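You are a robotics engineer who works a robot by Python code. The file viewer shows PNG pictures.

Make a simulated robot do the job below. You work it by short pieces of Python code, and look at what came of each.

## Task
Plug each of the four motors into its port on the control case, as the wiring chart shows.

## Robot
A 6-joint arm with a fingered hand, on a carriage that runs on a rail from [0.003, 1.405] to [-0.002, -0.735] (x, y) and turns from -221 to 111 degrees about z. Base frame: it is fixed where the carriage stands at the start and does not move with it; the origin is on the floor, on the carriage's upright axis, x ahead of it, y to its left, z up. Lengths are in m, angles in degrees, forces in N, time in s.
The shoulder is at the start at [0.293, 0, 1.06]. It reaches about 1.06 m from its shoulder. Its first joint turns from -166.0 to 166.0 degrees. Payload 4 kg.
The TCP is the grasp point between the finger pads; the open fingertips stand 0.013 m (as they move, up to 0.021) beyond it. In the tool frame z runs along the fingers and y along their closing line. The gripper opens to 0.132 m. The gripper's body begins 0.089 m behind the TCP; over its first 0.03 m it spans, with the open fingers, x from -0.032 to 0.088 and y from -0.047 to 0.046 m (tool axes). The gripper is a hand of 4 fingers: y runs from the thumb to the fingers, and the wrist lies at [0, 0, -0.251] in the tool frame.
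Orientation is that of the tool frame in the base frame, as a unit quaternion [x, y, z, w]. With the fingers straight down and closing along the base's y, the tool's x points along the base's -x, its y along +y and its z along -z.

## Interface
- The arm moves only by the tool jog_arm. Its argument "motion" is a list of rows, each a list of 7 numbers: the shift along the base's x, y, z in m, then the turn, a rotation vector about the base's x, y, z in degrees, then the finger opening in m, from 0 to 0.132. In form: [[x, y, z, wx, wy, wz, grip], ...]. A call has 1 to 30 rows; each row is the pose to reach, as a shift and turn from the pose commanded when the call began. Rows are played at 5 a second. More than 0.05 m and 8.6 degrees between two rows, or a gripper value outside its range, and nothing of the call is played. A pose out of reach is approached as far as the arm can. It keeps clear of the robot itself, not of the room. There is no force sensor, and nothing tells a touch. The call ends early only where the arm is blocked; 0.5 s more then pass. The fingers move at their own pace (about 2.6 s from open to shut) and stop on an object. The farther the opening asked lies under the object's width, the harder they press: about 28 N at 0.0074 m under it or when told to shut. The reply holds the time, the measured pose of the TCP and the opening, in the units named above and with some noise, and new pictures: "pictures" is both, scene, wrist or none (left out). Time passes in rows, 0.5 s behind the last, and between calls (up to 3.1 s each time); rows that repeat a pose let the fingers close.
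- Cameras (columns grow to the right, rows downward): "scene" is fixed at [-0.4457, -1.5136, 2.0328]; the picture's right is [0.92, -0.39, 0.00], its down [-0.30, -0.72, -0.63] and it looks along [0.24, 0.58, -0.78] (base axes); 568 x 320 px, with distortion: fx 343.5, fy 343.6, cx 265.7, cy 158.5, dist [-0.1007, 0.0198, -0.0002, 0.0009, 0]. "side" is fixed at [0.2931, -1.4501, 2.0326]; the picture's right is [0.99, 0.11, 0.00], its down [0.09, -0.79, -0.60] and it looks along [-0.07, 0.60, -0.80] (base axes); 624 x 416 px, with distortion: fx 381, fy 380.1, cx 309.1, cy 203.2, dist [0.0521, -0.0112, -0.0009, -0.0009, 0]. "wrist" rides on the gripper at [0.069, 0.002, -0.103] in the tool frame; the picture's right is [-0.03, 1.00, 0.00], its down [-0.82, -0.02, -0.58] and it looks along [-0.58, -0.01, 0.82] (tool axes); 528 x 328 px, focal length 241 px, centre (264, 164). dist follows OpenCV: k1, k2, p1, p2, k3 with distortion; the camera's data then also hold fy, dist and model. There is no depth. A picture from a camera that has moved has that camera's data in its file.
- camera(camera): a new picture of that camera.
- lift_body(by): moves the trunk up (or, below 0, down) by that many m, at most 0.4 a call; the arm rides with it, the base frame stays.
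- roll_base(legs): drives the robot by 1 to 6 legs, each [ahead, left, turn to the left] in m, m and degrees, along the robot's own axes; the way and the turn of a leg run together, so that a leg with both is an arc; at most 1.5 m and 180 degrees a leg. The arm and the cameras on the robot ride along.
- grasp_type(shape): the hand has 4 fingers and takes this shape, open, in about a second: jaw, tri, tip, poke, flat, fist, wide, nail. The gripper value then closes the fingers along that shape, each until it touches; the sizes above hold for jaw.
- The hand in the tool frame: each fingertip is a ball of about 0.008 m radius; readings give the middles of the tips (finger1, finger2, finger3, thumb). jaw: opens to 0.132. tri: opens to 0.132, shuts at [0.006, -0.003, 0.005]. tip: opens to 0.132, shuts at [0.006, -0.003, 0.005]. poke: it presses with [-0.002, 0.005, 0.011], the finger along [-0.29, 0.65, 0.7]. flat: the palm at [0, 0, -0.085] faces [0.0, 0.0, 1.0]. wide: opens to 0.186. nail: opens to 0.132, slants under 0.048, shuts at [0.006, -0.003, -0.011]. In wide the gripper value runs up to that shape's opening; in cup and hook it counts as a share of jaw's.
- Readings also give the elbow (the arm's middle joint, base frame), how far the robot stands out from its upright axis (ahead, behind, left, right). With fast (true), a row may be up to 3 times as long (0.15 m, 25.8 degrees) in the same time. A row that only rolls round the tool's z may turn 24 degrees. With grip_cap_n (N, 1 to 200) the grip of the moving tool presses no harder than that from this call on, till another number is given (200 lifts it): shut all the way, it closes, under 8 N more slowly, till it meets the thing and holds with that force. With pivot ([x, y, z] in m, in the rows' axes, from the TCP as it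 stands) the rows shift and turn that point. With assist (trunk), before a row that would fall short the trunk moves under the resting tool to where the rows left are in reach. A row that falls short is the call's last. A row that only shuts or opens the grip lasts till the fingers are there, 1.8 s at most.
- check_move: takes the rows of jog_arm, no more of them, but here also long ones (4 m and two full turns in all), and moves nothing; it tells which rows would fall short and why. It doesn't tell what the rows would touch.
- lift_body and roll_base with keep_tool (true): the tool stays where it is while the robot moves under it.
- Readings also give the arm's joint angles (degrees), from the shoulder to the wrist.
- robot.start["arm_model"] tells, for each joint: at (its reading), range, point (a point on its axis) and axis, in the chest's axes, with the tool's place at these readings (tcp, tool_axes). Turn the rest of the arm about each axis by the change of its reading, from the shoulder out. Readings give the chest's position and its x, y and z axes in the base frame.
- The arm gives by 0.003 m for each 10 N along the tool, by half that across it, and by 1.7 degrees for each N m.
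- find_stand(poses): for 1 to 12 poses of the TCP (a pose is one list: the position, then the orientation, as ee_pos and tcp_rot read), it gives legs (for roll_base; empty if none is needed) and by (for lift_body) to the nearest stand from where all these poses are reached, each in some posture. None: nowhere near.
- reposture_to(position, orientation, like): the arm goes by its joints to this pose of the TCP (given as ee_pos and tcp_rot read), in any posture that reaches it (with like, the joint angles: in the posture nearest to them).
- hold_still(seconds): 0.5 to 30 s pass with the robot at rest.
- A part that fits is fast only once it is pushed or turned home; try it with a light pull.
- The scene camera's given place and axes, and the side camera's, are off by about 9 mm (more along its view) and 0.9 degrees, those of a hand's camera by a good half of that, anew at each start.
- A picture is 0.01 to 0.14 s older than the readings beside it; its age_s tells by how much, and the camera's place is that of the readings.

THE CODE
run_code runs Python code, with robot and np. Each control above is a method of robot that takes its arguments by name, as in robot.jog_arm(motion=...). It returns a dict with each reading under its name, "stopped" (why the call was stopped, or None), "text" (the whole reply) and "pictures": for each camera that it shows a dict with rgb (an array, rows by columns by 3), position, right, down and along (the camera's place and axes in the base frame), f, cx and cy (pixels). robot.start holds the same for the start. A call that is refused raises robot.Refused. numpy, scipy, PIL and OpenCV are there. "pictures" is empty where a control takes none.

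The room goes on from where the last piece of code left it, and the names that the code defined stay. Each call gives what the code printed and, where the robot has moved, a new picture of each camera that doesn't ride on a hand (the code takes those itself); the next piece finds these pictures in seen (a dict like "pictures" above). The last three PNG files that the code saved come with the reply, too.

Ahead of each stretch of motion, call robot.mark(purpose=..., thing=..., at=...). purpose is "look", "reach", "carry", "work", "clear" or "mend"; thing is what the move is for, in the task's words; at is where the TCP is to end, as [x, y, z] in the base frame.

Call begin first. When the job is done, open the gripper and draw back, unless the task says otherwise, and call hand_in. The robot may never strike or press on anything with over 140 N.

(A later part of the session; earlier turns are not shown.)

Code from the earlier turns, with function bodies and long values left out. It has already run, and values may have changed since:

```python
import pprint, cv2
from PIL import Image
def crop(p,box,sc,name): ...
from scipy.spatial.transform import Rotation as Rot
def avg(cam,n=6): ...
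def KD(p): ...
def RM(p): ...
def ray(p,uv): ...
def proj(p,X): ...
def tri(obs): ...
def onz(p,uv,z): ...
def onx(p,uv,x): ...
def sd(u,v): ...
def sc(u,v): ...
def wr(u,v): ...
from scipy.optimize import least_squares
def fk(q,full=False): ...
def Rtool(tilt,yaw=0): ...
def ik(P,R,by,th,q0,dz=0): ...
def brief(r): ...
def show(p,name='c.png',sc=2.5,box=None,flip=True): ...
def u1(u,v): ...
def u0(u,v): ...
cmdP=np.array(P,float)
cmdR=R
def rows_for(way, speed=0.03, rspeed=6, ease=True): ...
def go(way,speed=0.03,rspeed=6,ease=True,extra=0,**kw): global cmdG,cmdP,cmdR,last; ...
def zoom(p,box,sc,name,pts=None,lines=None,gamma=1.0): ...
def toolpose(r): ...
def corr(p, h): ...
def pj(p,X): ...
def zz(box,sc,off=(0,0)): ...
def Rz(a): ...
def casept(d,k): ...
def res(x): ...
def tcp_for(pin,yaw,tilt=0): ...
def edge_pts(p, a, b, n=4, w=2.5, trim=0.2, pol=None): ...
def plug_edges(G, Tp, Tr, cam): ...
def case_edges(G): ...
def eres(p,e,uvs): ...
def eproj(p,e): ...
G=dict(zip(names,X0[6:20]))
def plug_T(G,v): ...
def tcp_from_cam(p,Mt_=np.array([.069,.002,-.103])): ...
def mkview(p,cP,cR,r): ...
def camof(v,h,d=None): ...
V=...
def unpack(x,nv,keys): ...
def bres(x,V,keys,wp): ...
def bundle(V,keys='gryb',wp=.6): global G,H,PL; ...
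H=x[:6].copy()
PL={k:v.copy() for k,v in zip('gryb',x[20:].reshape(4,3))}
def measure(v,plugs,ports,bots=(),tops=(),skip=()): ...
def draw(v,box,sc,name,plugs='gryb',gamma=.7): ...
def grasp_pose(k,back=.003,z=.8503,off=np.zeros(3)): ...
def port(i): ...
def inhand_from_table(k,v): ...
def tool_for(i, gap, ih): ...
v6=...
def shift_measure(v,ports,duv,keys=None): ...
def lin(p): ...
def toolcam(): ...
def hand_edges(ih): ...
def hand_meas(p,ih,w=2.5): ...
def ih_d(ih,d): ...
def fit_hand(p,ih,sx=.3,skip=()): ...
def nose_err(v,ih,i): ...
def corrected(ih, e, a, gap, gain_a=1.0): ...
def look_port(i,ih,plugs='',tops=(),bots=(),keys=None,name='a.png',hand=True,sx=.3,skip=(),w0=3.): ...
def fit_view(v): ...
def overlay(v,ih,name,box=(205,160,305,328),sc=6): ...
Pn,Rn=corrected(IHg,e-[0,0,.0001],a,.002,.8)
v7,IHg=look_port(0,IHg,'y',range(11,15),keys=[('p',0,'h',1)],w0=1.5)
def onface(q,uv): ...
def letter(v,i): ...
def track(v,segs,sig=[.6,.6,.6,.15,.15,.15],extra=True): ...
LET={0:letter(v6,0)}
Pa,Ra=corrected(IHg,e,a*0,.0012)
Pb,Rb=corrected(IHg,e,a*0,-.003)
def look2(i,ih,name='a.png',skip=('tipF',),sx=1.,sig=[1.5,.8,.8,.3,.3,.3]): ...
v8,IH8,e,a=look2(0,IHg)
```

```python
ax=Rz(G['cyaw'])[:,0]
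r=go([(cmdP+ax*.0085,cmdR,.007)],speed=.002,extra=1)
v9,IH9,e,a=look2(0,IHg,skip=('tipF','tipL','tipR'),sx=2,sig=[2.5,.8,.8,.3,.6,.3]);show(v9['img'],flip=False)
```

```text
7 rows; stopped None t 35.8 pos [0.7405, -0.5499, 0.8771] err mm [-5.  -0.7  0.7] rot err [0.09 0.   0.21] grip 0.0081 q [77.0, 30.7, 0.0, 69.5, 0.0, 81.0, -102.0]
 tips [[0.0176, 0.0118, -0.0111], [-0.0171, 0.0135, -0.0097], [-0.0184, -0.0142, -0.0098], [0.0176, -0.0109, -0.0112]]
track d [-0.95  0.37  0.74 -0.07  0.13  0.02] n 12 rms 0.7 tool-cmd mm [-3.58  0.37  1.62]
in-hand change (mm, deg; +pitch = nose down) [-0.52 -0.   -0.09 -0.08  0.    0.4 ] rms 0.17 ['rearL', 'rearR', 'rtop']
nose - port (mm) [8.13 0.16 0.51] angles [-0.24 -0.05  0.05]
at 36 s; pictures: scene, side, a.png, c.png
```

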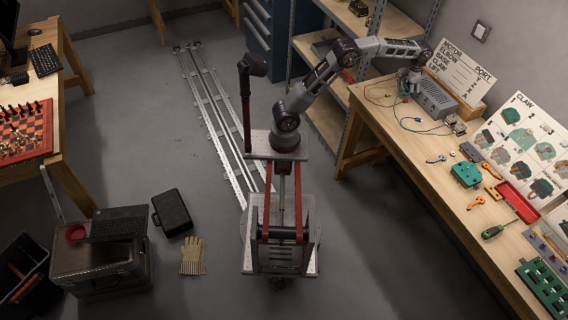

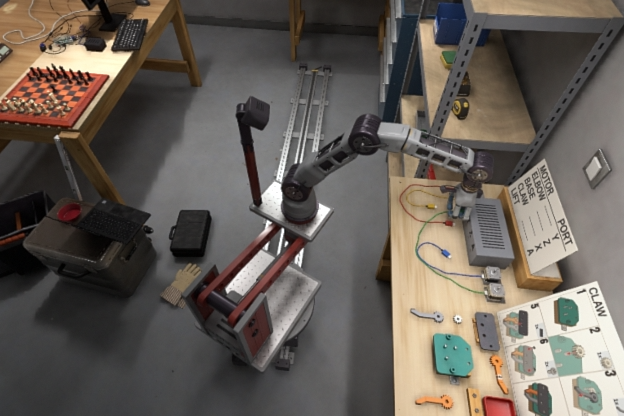

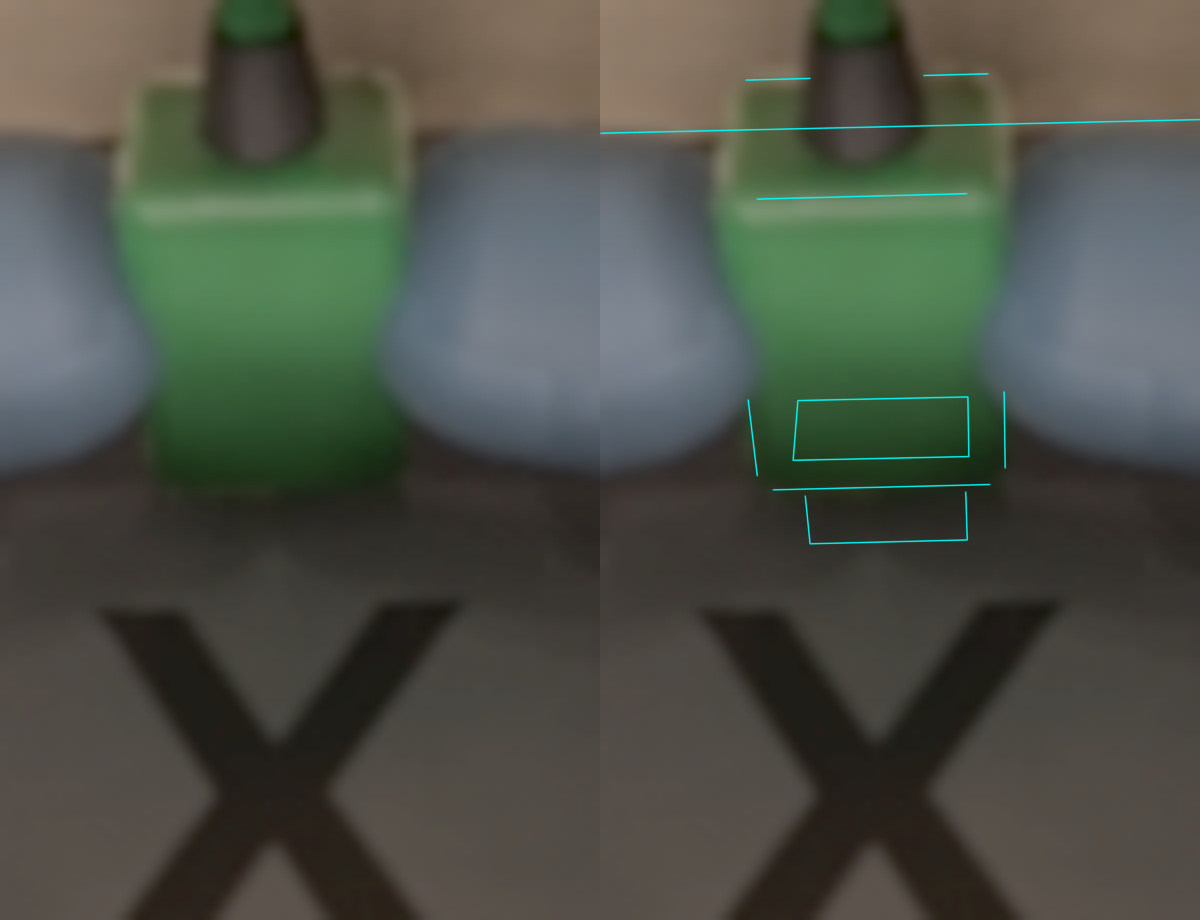

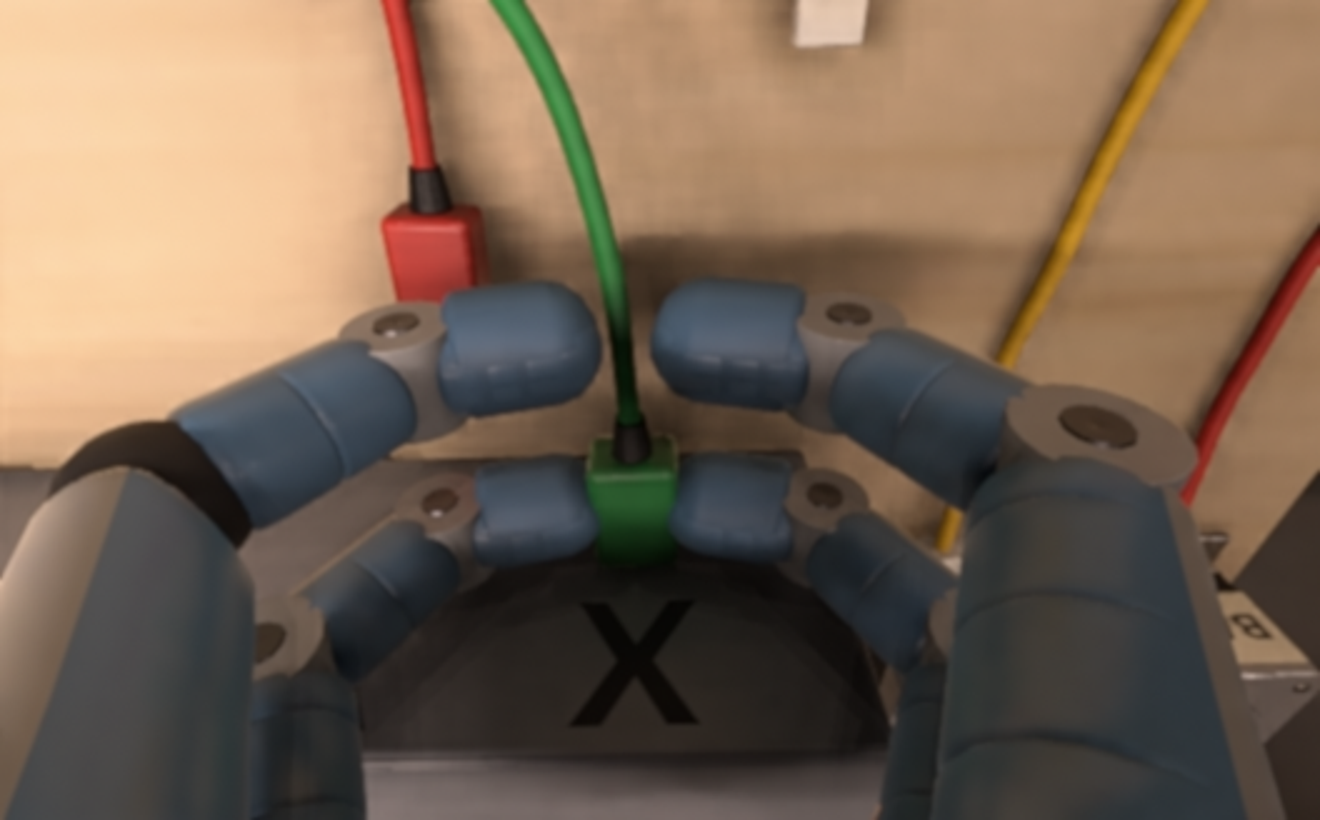

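```python
r=go([(cmdP-ax*.0043,cmdR,.007)],speed=.002,extra=0)
v10,IH10,e,a=look2(0,IHg,skip=('tipF','tipL','tipR'),sx=2,sig=[2.5,.8,.8,.3,.6,.3])
def rel(p,box=(235,170,278,262)): return zoom(p,box,10,None,gamma=.55)
Image.fromarray(np.hstack([rel(v8['img']),rel(v9['img']),rel(v10['img'])])).save('b.png')
def prof(p,u0,u1,v0,v1):
    a=p['rgb'][v0:v1,u0:u1].astype(float).mean((1,2));return a
for v in(v8,v9,v10):
    q=camof(v,H);print('port v',pj(q,port(0)),'highlight',np.round(prof(v['img'],240,264,187,197)))
```

```text
3 rows; stopped None t 36.6 pos [0.7403, -0.5499, 0.8769] err mm [-0.9 -0.7  0.5] rot err [-0.03 -0.22  0.09] grip 0.0081 q [77.0, 30.4, 0.0, 70.0, 0.0, 80.4, -102.0]
 tips [[0.0176, 0.0118, -0.0111], [-0.0171, 0.0135, -0.0097], [-0.0184, -0.0142, -0.0098], [0.0176, -0.0109, -0.0112]]
track d [ 0.97  0.38  0.72 -0.06 -0.3   0.04] n 12 rms 0.83 tool-cmd mm [0.71 0.34 1.33]
in-hand change (mm, deg; +pitch = nose down) [-0.24 -0.   -0.04 -0.1   0.07  0.5 ] rms 0.34 ['rearL', 'rearR', 'rtop']
nose - port (mm) [8.33 0.2  0.69] angles [-0.28 -0.58  0.16]
port v [[254.7049 226.2457]] highlight [33. 41. 55. 70. 75. 70. 61. 58. 59. 61.]
port v [[254.7397 218.0128]] highlight [36. 45. 60. 74. 74. 63. 55. 55. 57. 58.]
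port v [[254.738  218.0045]] highlight [31. 38. 49. 66. 77. 75. 65. 59. 60. 61.]
at 37 s; pictures: scene, side, a.png, b.png
```

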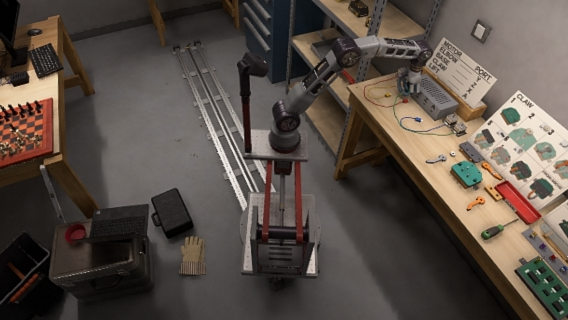

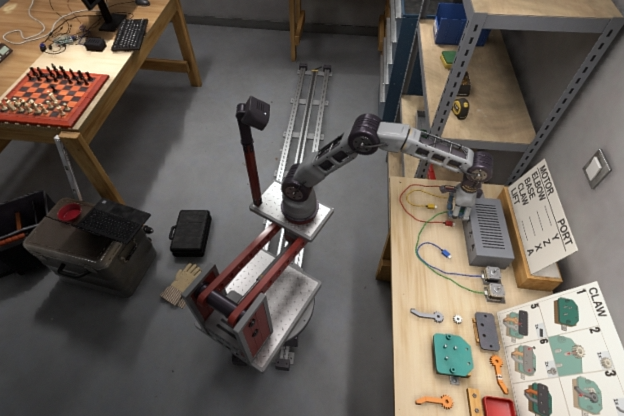

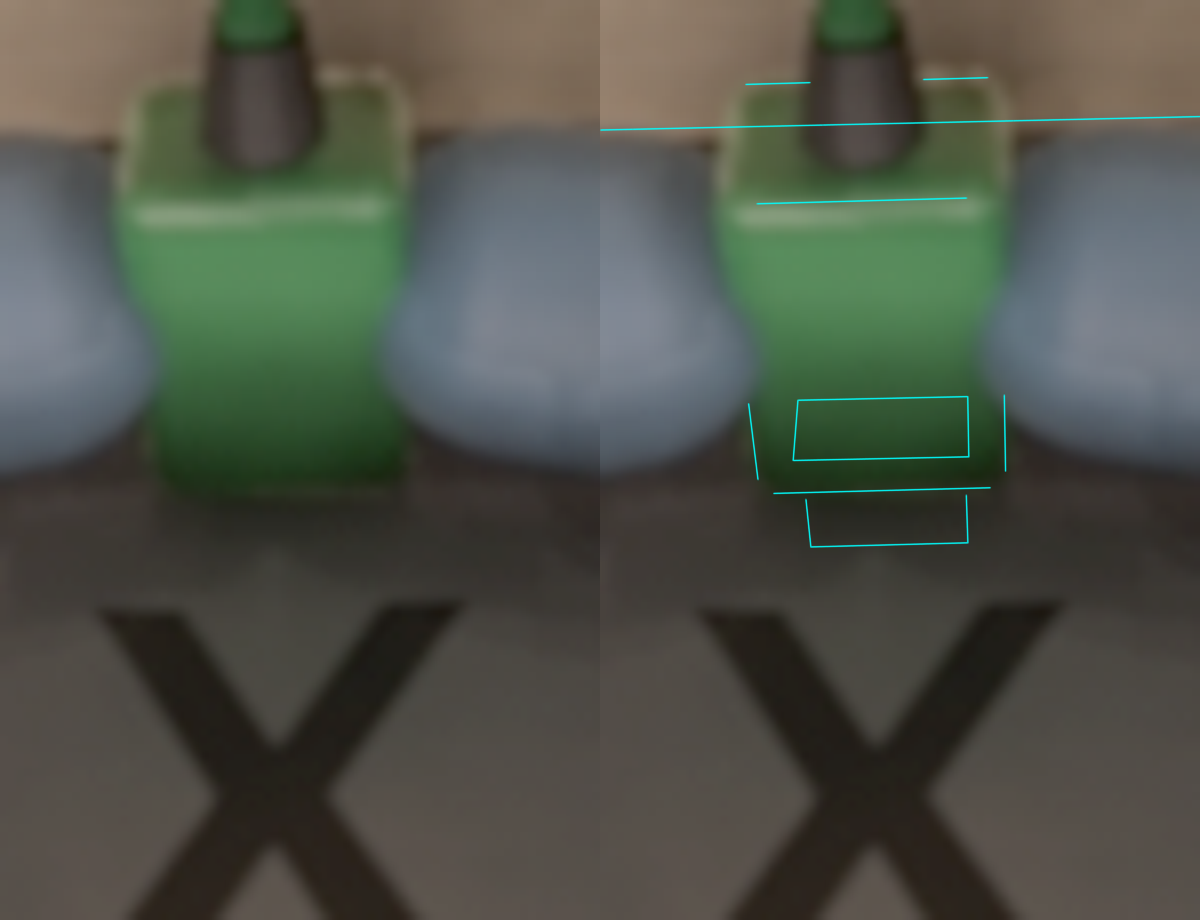

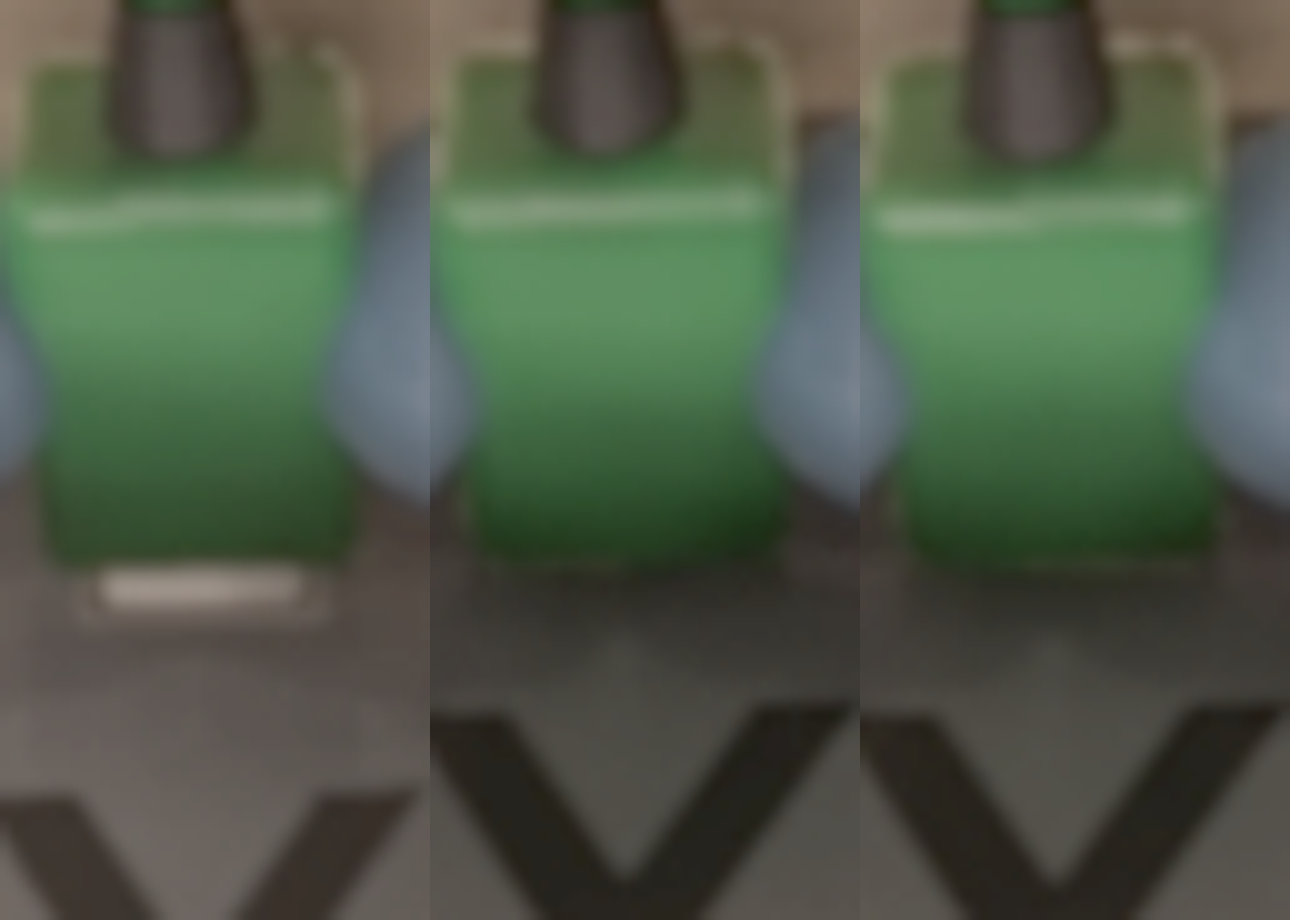

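```python
robot.mark(purpose='clear',thing='plug of the CLAW motor (green)',at=[.712,-.578,.922])
p0=cmdP+ax*.001
r=go([(p0,cmdR,.028),(p0+[-.003,0,.016],cmdR,.03),([.712,-.578,.922],Rtool(0,-2.5),.05)],speed=.015)
robot.mark(purpose='reach',thing='plug of the BASE motor (red)',at=[.702,-.587,.864])
r=robot.grasp_type(shape='jaw');last=r;cmdG=.132;brief(r)
W11=avg('wrist',12);v11=mkview(W11,cmdP,cmdR,r);draw(v11,(100,0,430,328),4,'a.png',plugs='ry')
S2=avg('side',6);crop(S2,(390,170,510,300),8,'b.png')
```

```text
8 rows; stopped None t 39.3 pos [0.7121, -0.5781, 0.9216] err mm [ 0.1 -0.1 -0.4] rot err [-0.11  0.12  0.09] grip 0.0501 q [80.3, 26.2, 0.0, 69.8, -0.1, 84.1, -103.6]
 tips [[0.0177, 0.0314, -0.0094], [-0.0172, 0.0321, -0.0102], [-0.0178, -0.032, -0.0106], [0.0178, -0.0321, -0.0099]]
{'stopped': None, 'time_s': 40.2, 'ee_pos': [0.7122, -0.5781, 0.9213], 'tcp_rot': [0.021, 1.0, -0.001, -0.001], 'grip_width': 0.1244, 'joint angles': [80.3, 26.3, 0.0, 69.8, -0.2, 84.1, -103.6]}
at 40 s; pictures: scene, side, a.png, b.png
```

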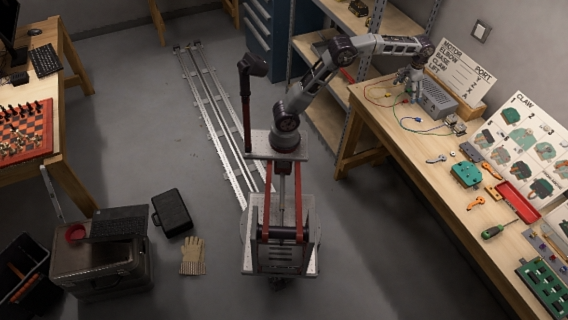

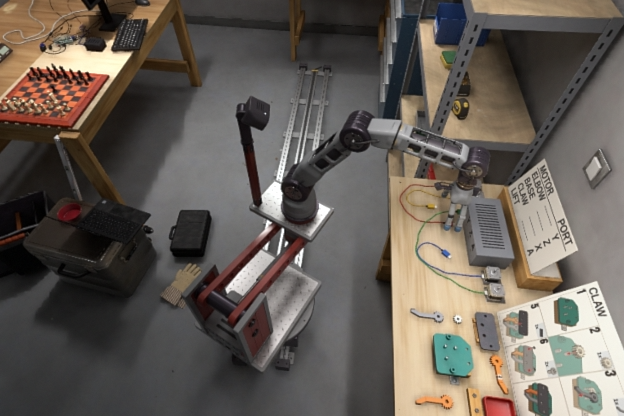

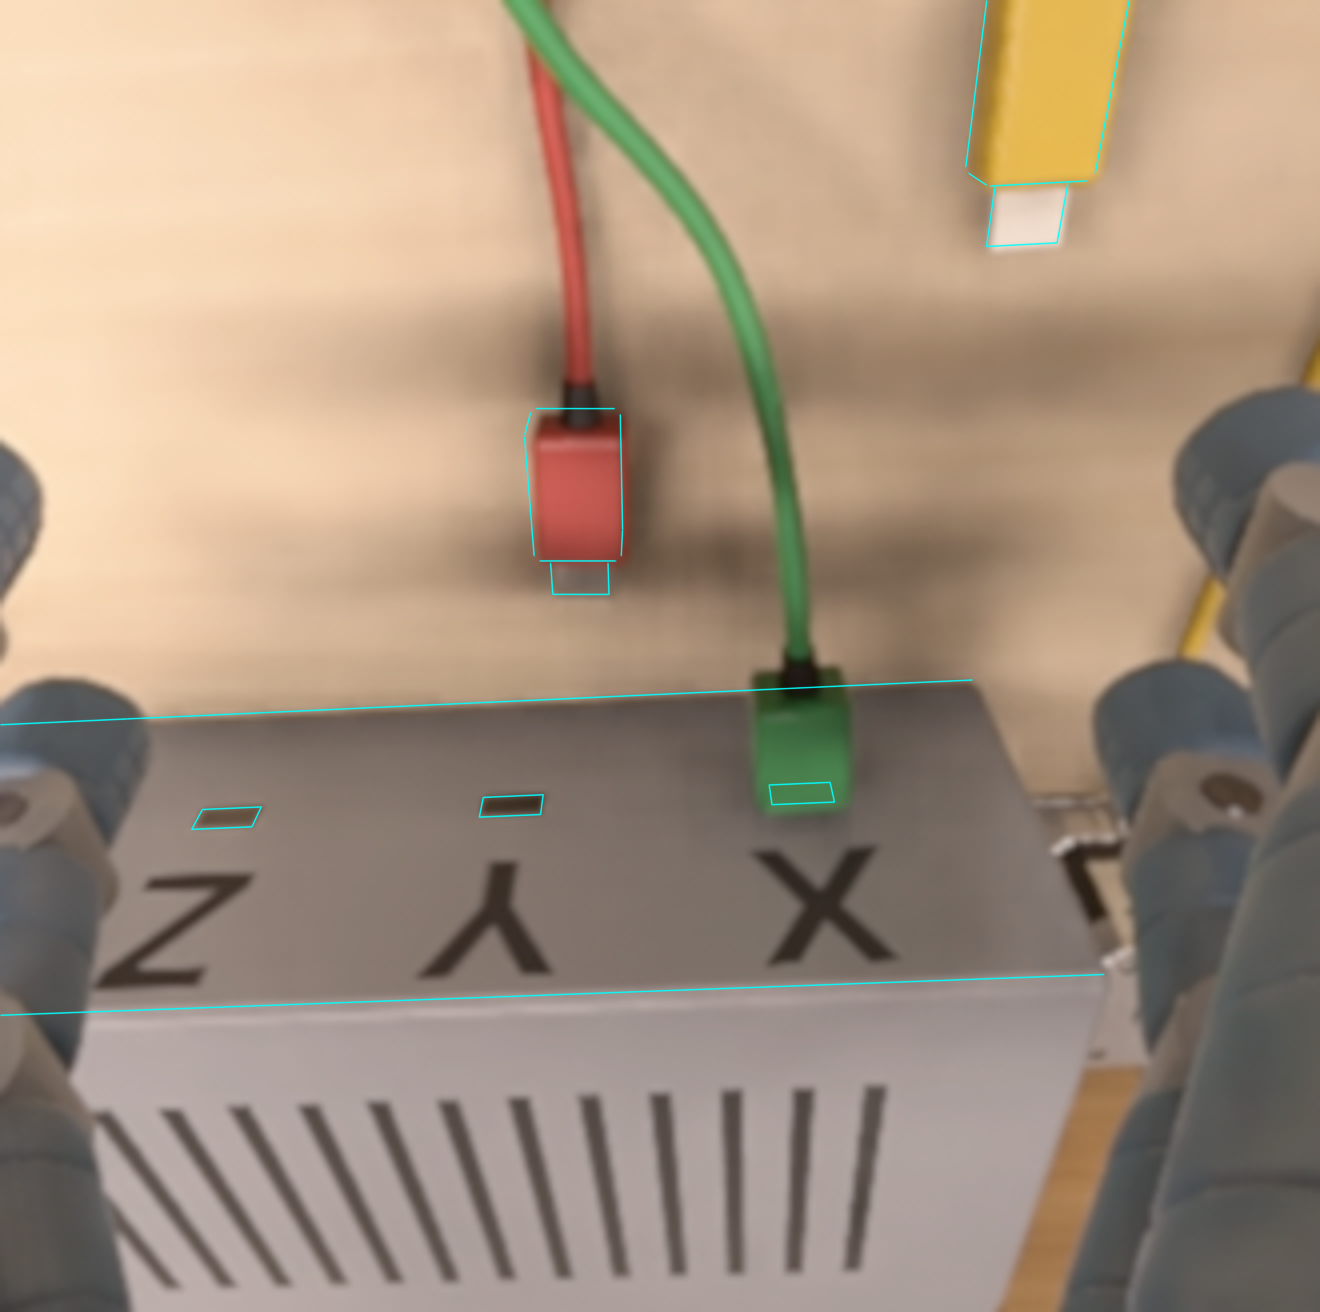

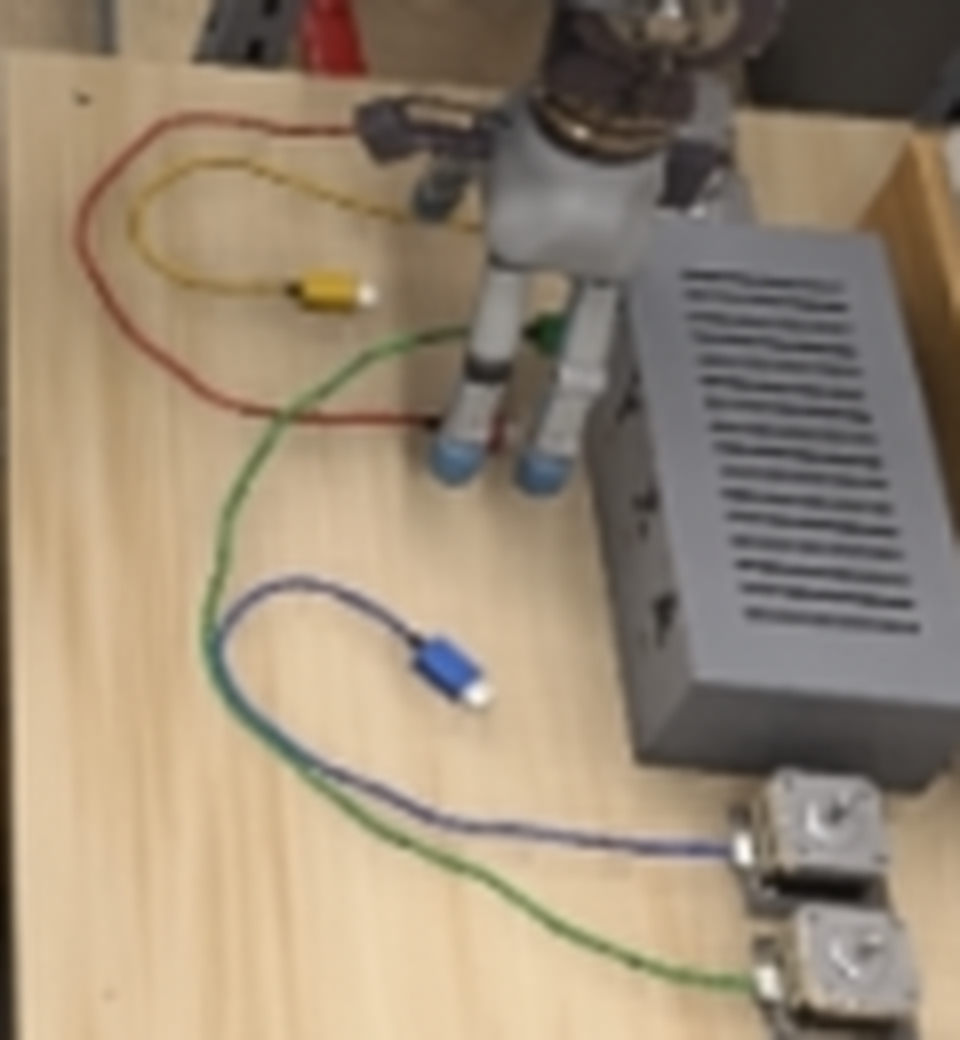

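```python
V.append(v11)
for it in range(2):
    measure(v11,'ry',[1,2],range(7,13),range(7,15),skip=[('r','t')]);f=bundle(V,wp=1.5)
LET[0]=letter(v6,0)
def grasp_pose_j(k,back=.003,dyaw=0,hb=.0077):
    c,Rk=plug_T(G,PL[k]);pin=c-Rk[:,0]*back;pin[2]=G['zt']*1e-3+hb
    R=Rtool(0,PL[k][2]+dyaw);return pin-R.apply([-.018,0,.005]),R
Pq,Rq=grasp_pose_j('r',.0028,4);print(Pq)
r=go([([Pq[0],Pq[1],.912],Rq,.022),([Pq[0],Pq[1],.897],Rq,.022)],speed=.015,extra=0)
W12=avg('wrist',12);v12=mkview(W12,cmdP,cmdR,r);draw(v12,(100,0,430,328),4,'a.png',plugs='ry')
```

```text
rms 1.012575183328325 560 h [ 0.4  -0.43  0.03 -3.99  3.7   8.84] [0.14 0.13 0.15 1.23 0.34 1.47]
{'zt': (850.74, 1.52), 'L': (25.1, 0.16), 'W': (15.89, 0.09), 'H': (11.88, 0.3), 'tl': (8.98, 0.09), 'tw': (10.77, 0.07), 'th': (4.8, 0.27), 'cx': (775.96, 1.37), 'cy': (-632.66, 0.46), 'cyaw': (-0.41, 0.23), 'pitch': (55.09, 0.19), 'pz': (32.43, 0.23), 'cw': (246.95, 1.05), 'ch': (74.42, 0.36), 'rr': (0.95, 0.23), 'pw': (11.6, 0.07), 'ph': (5.26, 0.08)}
{'g': array([ 724.6877, -674.1635,   -4.2213]), 'r': array([ 723.8905, -588.1249,   -4.7857]), 'y': array([ 664.9373, -514.6862,   -0.7913]), 'b': array([ 648.9573, -721.4317,   -5.6788])}
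[[ 0.04  0.04  0.09 -0.01 -0.07  0.05]
 [ 0.14 -0.4   0.43 -0.02  0.19 -0.2 ]
 [ 0.44  0.33 -0.81  0.15  0.08 -0.15]
 [-0.48 -0.05 -0.38  0.02 -0.16  0.1 ]
 [-0.17  0.2  -0.04  0.01 -0.01 -0.04]
 [ 0.34  0.13  0.01  0.   -0.09  0.05]
 [-0.34 -0.29  0.52  0.    0.04  0.15]]
ft [ 0.5 -0.1 -0.1  0.3 -0.1  0.2]
rms 1.0204026200963379 558 h [ 0.39 -0.43  0.04 -4.    3.7   8.85] [0.14 0.13 0.15 1.23 0.34 1.47]
{'zt': (850.68, 1.52), 'L': (25.09, 0.17), 'W': (15.89, 0.09), 'H': (11.95, 0.3), 'tl': (8.97, 0.09), 'tw': (10.76, 0.07), 'th': (4.82, 0.27), 'cx': (775.99, 1.37), 'cy': (-632.66, 0.46), 'cyaw': (-0.41, 0.23), 'pitch': (55.08, 0.19), 'pz': (32.46, 0.23), 'cw': (246.98, 1.05), 'ch': (74.48, 0.37), 'rr': (1.02, 0.23), 'pw': (11.6, 0.07), 'ph': (5.26, 0.07)}
{'g': array([ 724.7087, -674.1634,   -4.218 ]), 'r': array([ 723.9283, -588.1004,   -5.3538]), 'y': array([ 664.9383, -514.673 ,   -0.8413]), 'b': array([ 648.9887, -721.4348,   -5.6549])}
[[ 0.04  0.04  0.09 -0.01 -0.07  0.05]
 [ 0.14 -0.38  0.44 -0.03  0.19 -0.2 ]
 [ 0.44  0.33 -0.81  0.15  0.07 -0.15]
 [-0.46 -0.06 -0.41  0.03 -0.17  0.11]
 [-0.15  0.2  -0.06  0.02 -0.01 -0.04]
 [ 0.32  0.12  0.02  0.   -0.1   0.05]
 [-0.34 -0.3   0.55 -0.01  0.05  0.14]]
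ft [ 0.5 -0.1 -0.1  0.3 -0.1  0.2]
[ 0.7031 -0.5874  0.8634]
13 rows; stopped None t 43.4 pos [0.7032, -0.5858, 0.8975] err mm [0.1 1.6 0.5] rot err [-0.11  0.23 -0.02] grip 0.0218 q [81.3, 25.5, 0.0, 74.7, -0.2, 80.0, -105.5]
 tips [[0.018, 0.0149, 0.0034], [-0.018, 0.0151, 0.0038], [-0.018, -0.0158, 0.004], [0.0181, -0.0183, 0.0045]]
at 43 s; pictures: scene, side, a.png
```

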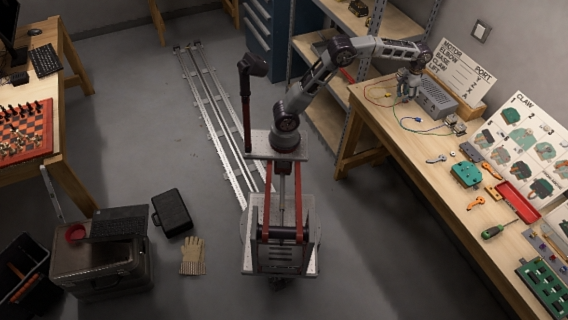

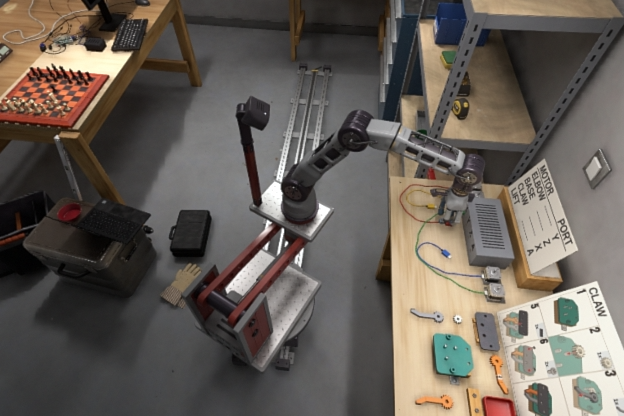

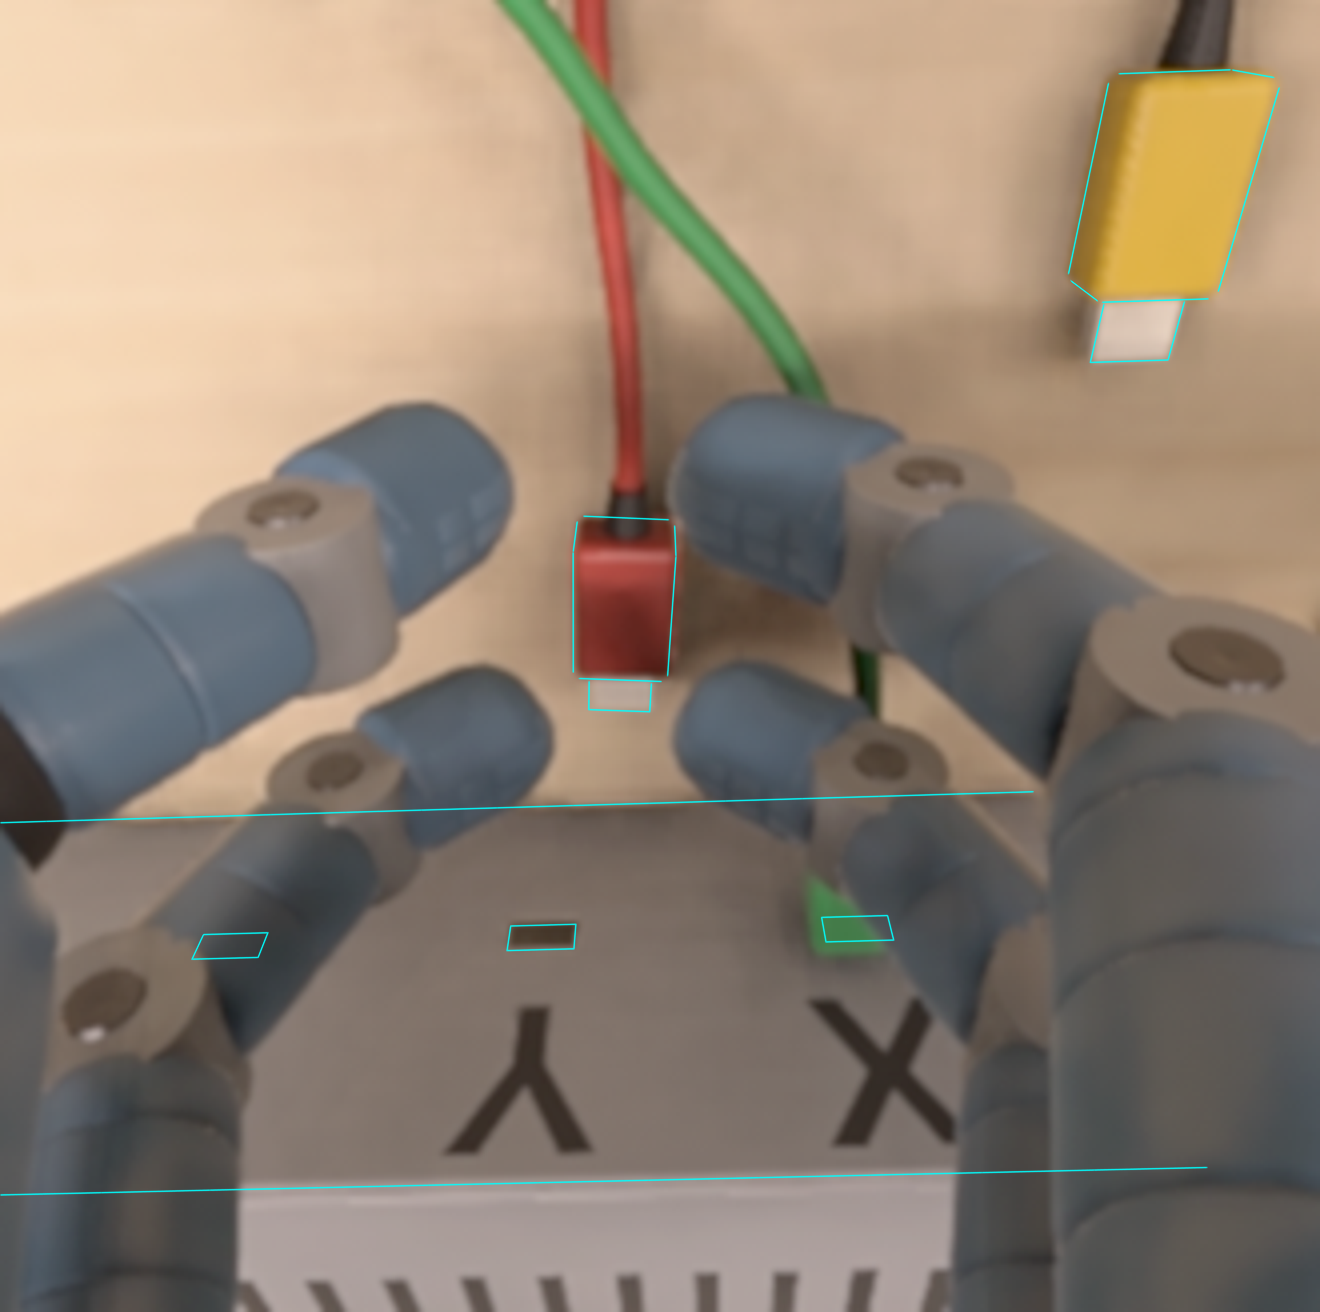

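```python
W12=avg('wrist',12);v12=mkview(W12,cmdP,cmdR,last);
for it in range(2):
    measure(v12,'ry',[1],range(8,11),range(8,13));fit_view(v12)
print(v12['d'],(camof(v12,H)['tP']-cmdP)*1e3)
draw(v12,(100,0,430,328),4,'a.png',plugs='ry')
```

```text
[-0.0378 -0.2091  0.8485 -0.0126  0.1265  0.0279] [-0.0122  0.4626  1.5803]
at 43 s; pictures: a.png
```

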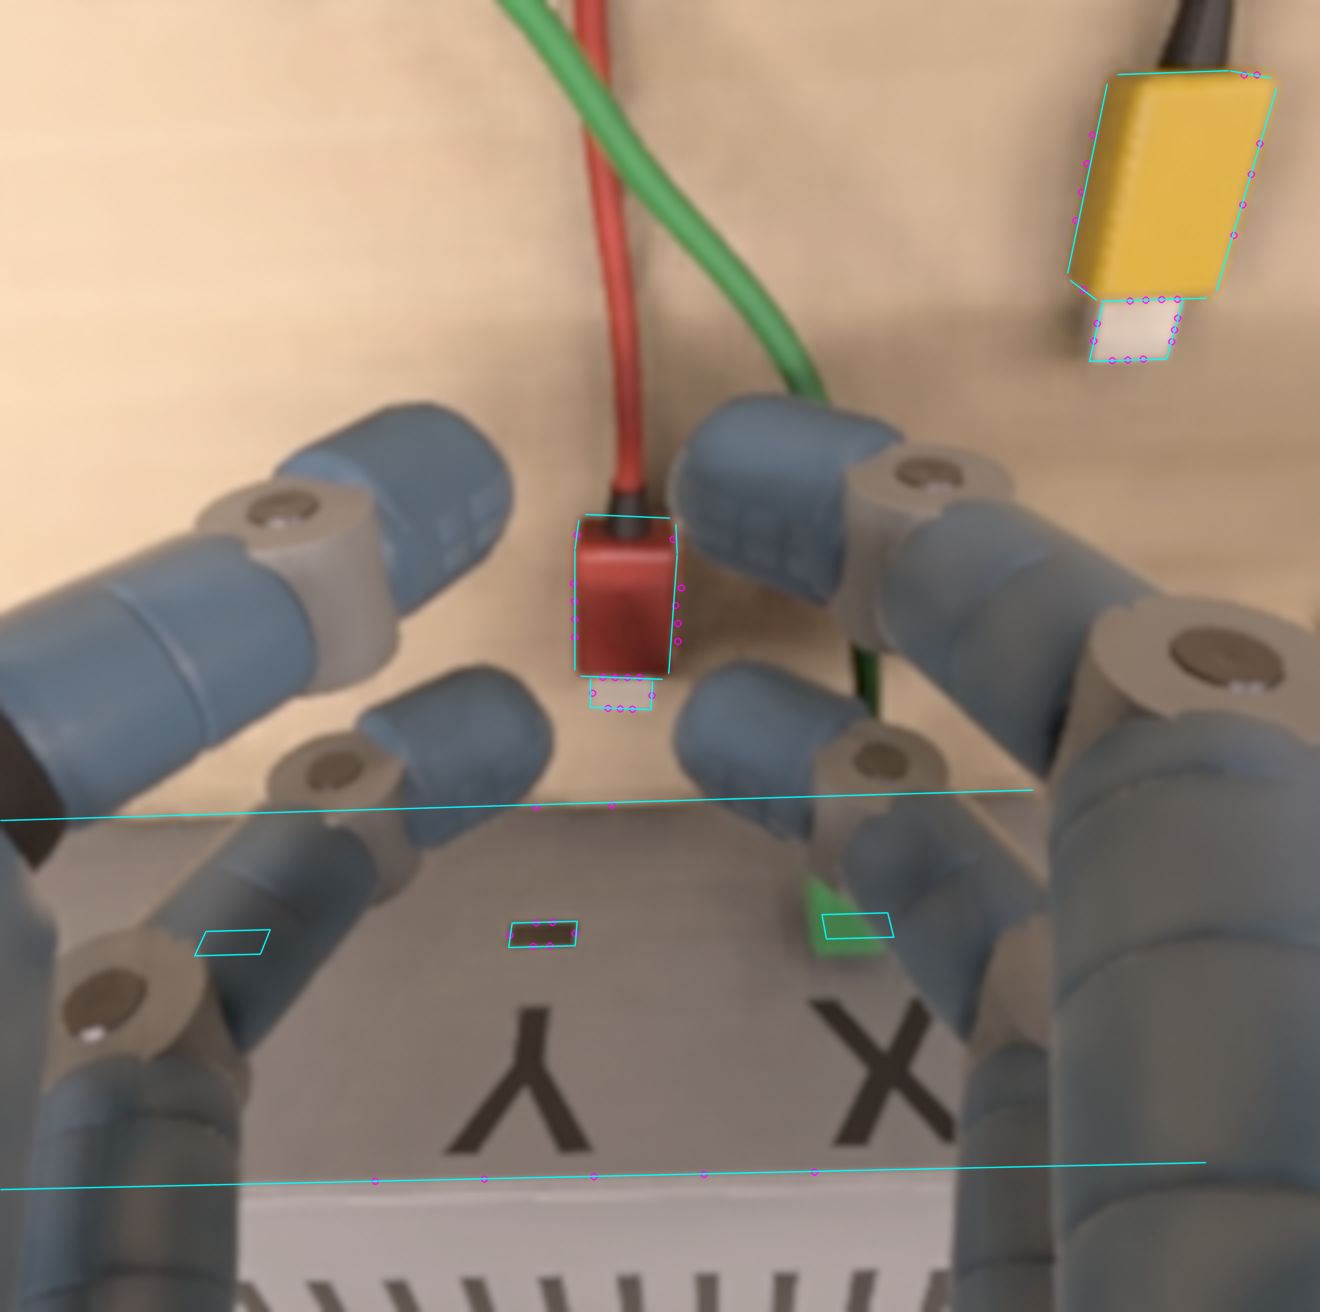

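```python
r=go([([Pq[0],Pq[1]-.0003,.879],Rq,.0255)],speed=.008,extra=1)
t=r['fingertips'];print('far gap',t[1][1]-t[2][1]-.016,'mid',(t[1][1]+t[2][1])/2)
W13=avg('wrist',12);v13=mkview(W13,cmdP,cmdR,last)
for it in range(2):
    measure(v13,'ry',[1],range(8,11),[]);fit_view(v13)
print(v13['d'],(camof(v13,H)['tP']-cmdP)*1e3, inhand_from_table('r',v13)[0])
draw(v13,(100,0,430,328),4,'a.png',plugs='ry')
```

```text
4 rows; stopped None t 44.6 pos [0.7032, -0.5874, 0.8796] err mm [0.1 0.3 0.6] rot err [-0.11  0.12 -0.02] grip 0.0254 q [81.4, 25.7, 0.0, 77.3, -0.1, 77.2, -105.6]
 tips [[0.0183, 0.0202, 0.0057], [-0.0183, 0.0206, 0.0052], [-0.0183, -0.0193, 0.0051], [0.0188, -0.0196, 0.0052]]
far gap 0.023900000000000005 mid 0.0006499999999999995
[-0.3807  0.1075  0.2077  0.0495  0.2903  0.118 ] [-0.5336  0.2785  0.9531] [-0.0215 -0.0002  0.0231]
at 45 s; pictures: scene, side, a.png
```

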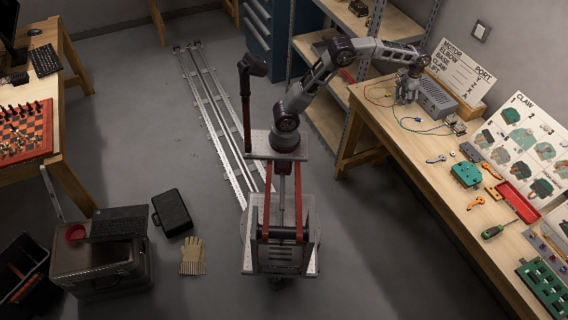

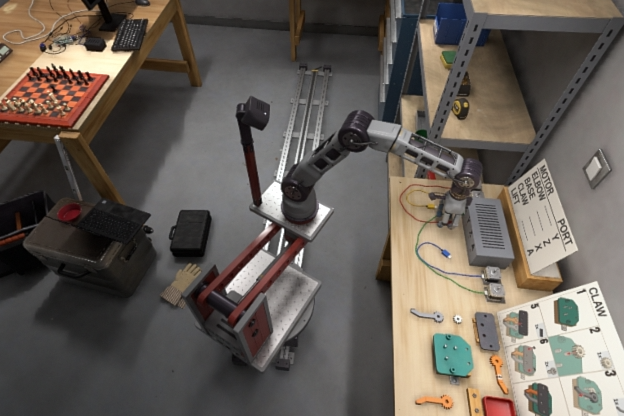

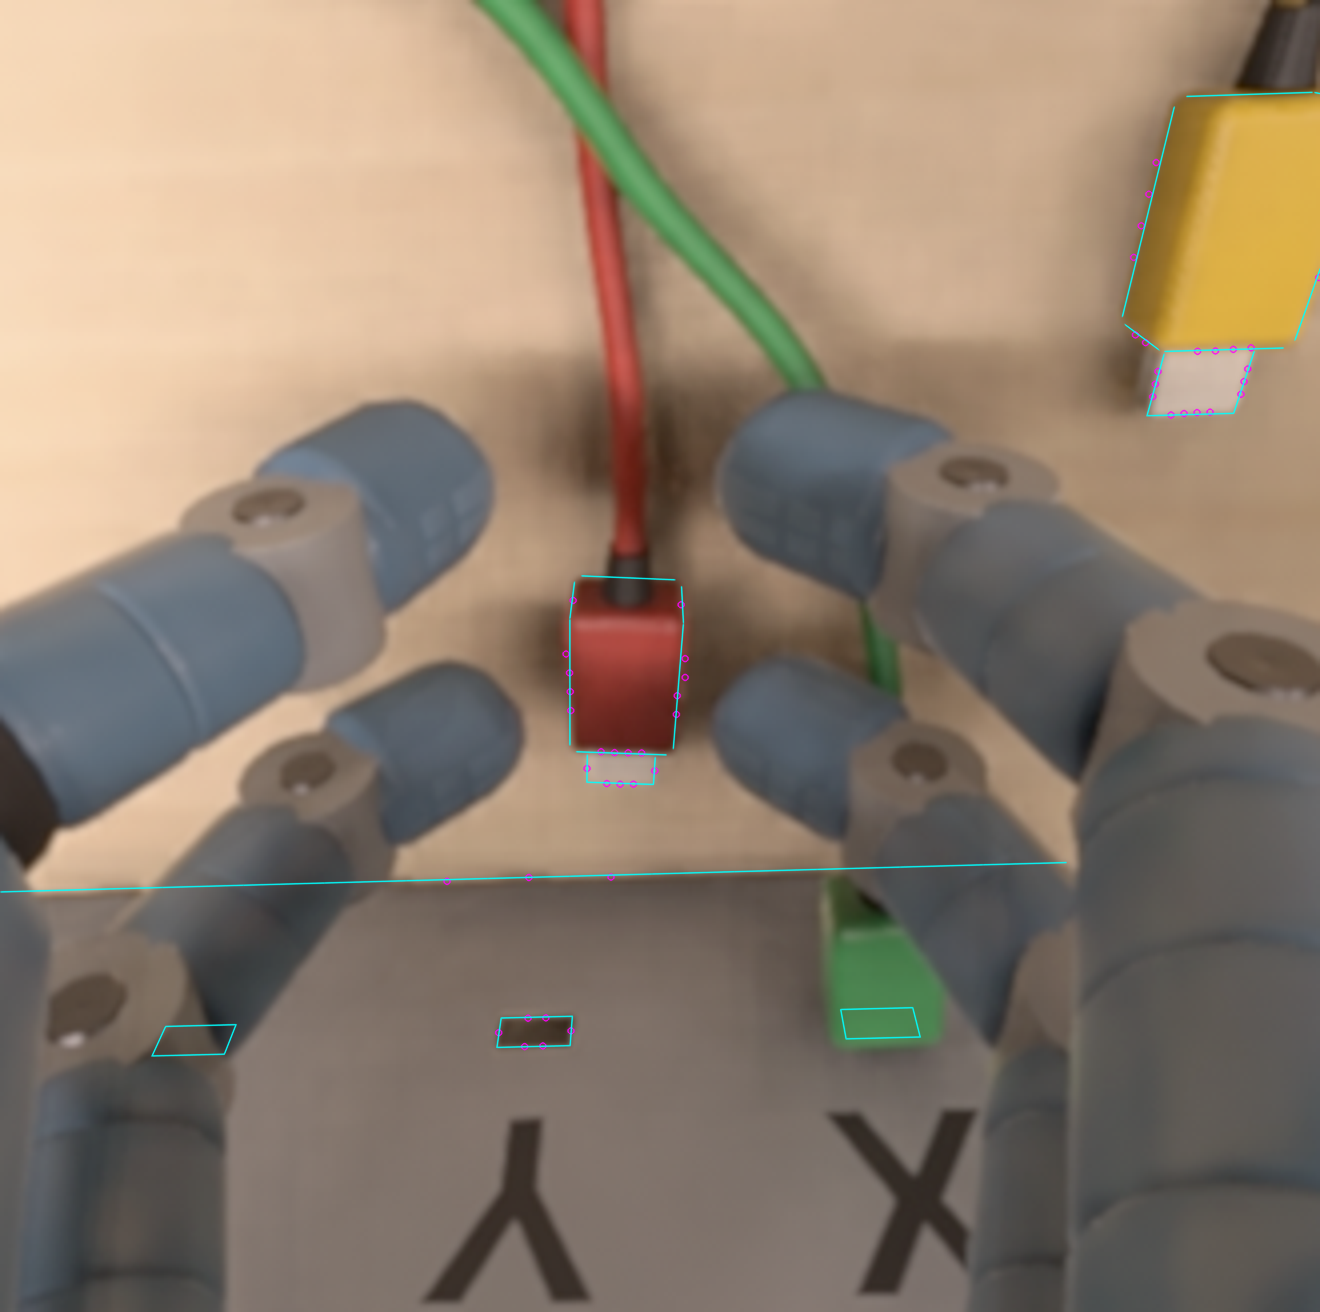

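```python
Pa,Ra=grasp_pose_j('r',.0028,7);Pa+=[0,-.0016,-.0001]
r=go([(Pa+[0,0,.010],Ra,.0255),(Pa,Ra,.0255)],speed=.005,extra=0)
W14=avg('wrist',8);v14=mkview(W14,cmdP,cmdR,last)
for it in range(2):
    measure(v14,'r',[1],range(8,11),[]);fit_view(v14)
print(v14['d'],(camof(v14,H)['tP']-cmdP)*1e3, inhand_from_table('r',v14)[0])
draw(v14,(100,0,430,328),3,'b.png',plugs='r')
ih=inhand_from_table('r',v14)[0]
if abs(ih[2]-.0075)<.002 and abs(ih[1])<.004:
    Pb,Rb=grasp_pose_j('r',.0028,.5);Pb+=[0,-.0005,-.0001]
    r=go([(Pb,Rb,.007)],rspeed=2.5,ease=False,extra=2)
    W15=avg('wrist',12);v15=mkview(W15,cmdP,cmdR,last)
    for it in range(2):
        measure(v15,'',[1],range(8,11),[]);fit_view(v15)
    draw(v15,(100,0,430,328),4,'a.png',plugs='r')
```

```text
5 rows; stopped None t 45.8 pos [0.7023, -0.5901, 0.8644] err mm [-0.8 -0.1  1.1] rot err [ 0.11  0.   -0.04] grip 0.0257 q [81.7, 26.1, 0.0, 79.0, 0.0, 75.0, -109.0]
 tips [[0.0183, 0.0202, 0.0057], [-0.0183, 0.0206, 0.0052], [-0.0183, -0.0193, 0.0051], [0.0188, -0.0196, 0.0052]]
[ 0.9862 -0.4257  0.1215 -0.0018 -0.0595  0.0049] [ 0.4954 -0.514   0.9413] [-0.0203  0.0018  0.0076]
5 rows; stopped None t 47.6 pos [0.7015, -0.5862, 0.8641] err mm [-1.7  0.6  0.8] rot err [-0.11  0.    0.15] grip 0.0141 q [81.3, 25.8, 0.0, 79.4, -0.1, 74.7, -102.3]
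 tips [[0.0181, 0.0038, -0.0001], [-0.018, 0.0138, 0.0028], [-0.0172, -0.0128, 0.0028], [0.0183, -0.005, 0.0015]]
at 49 s; pictures: scene, side, b.png, a.png
```

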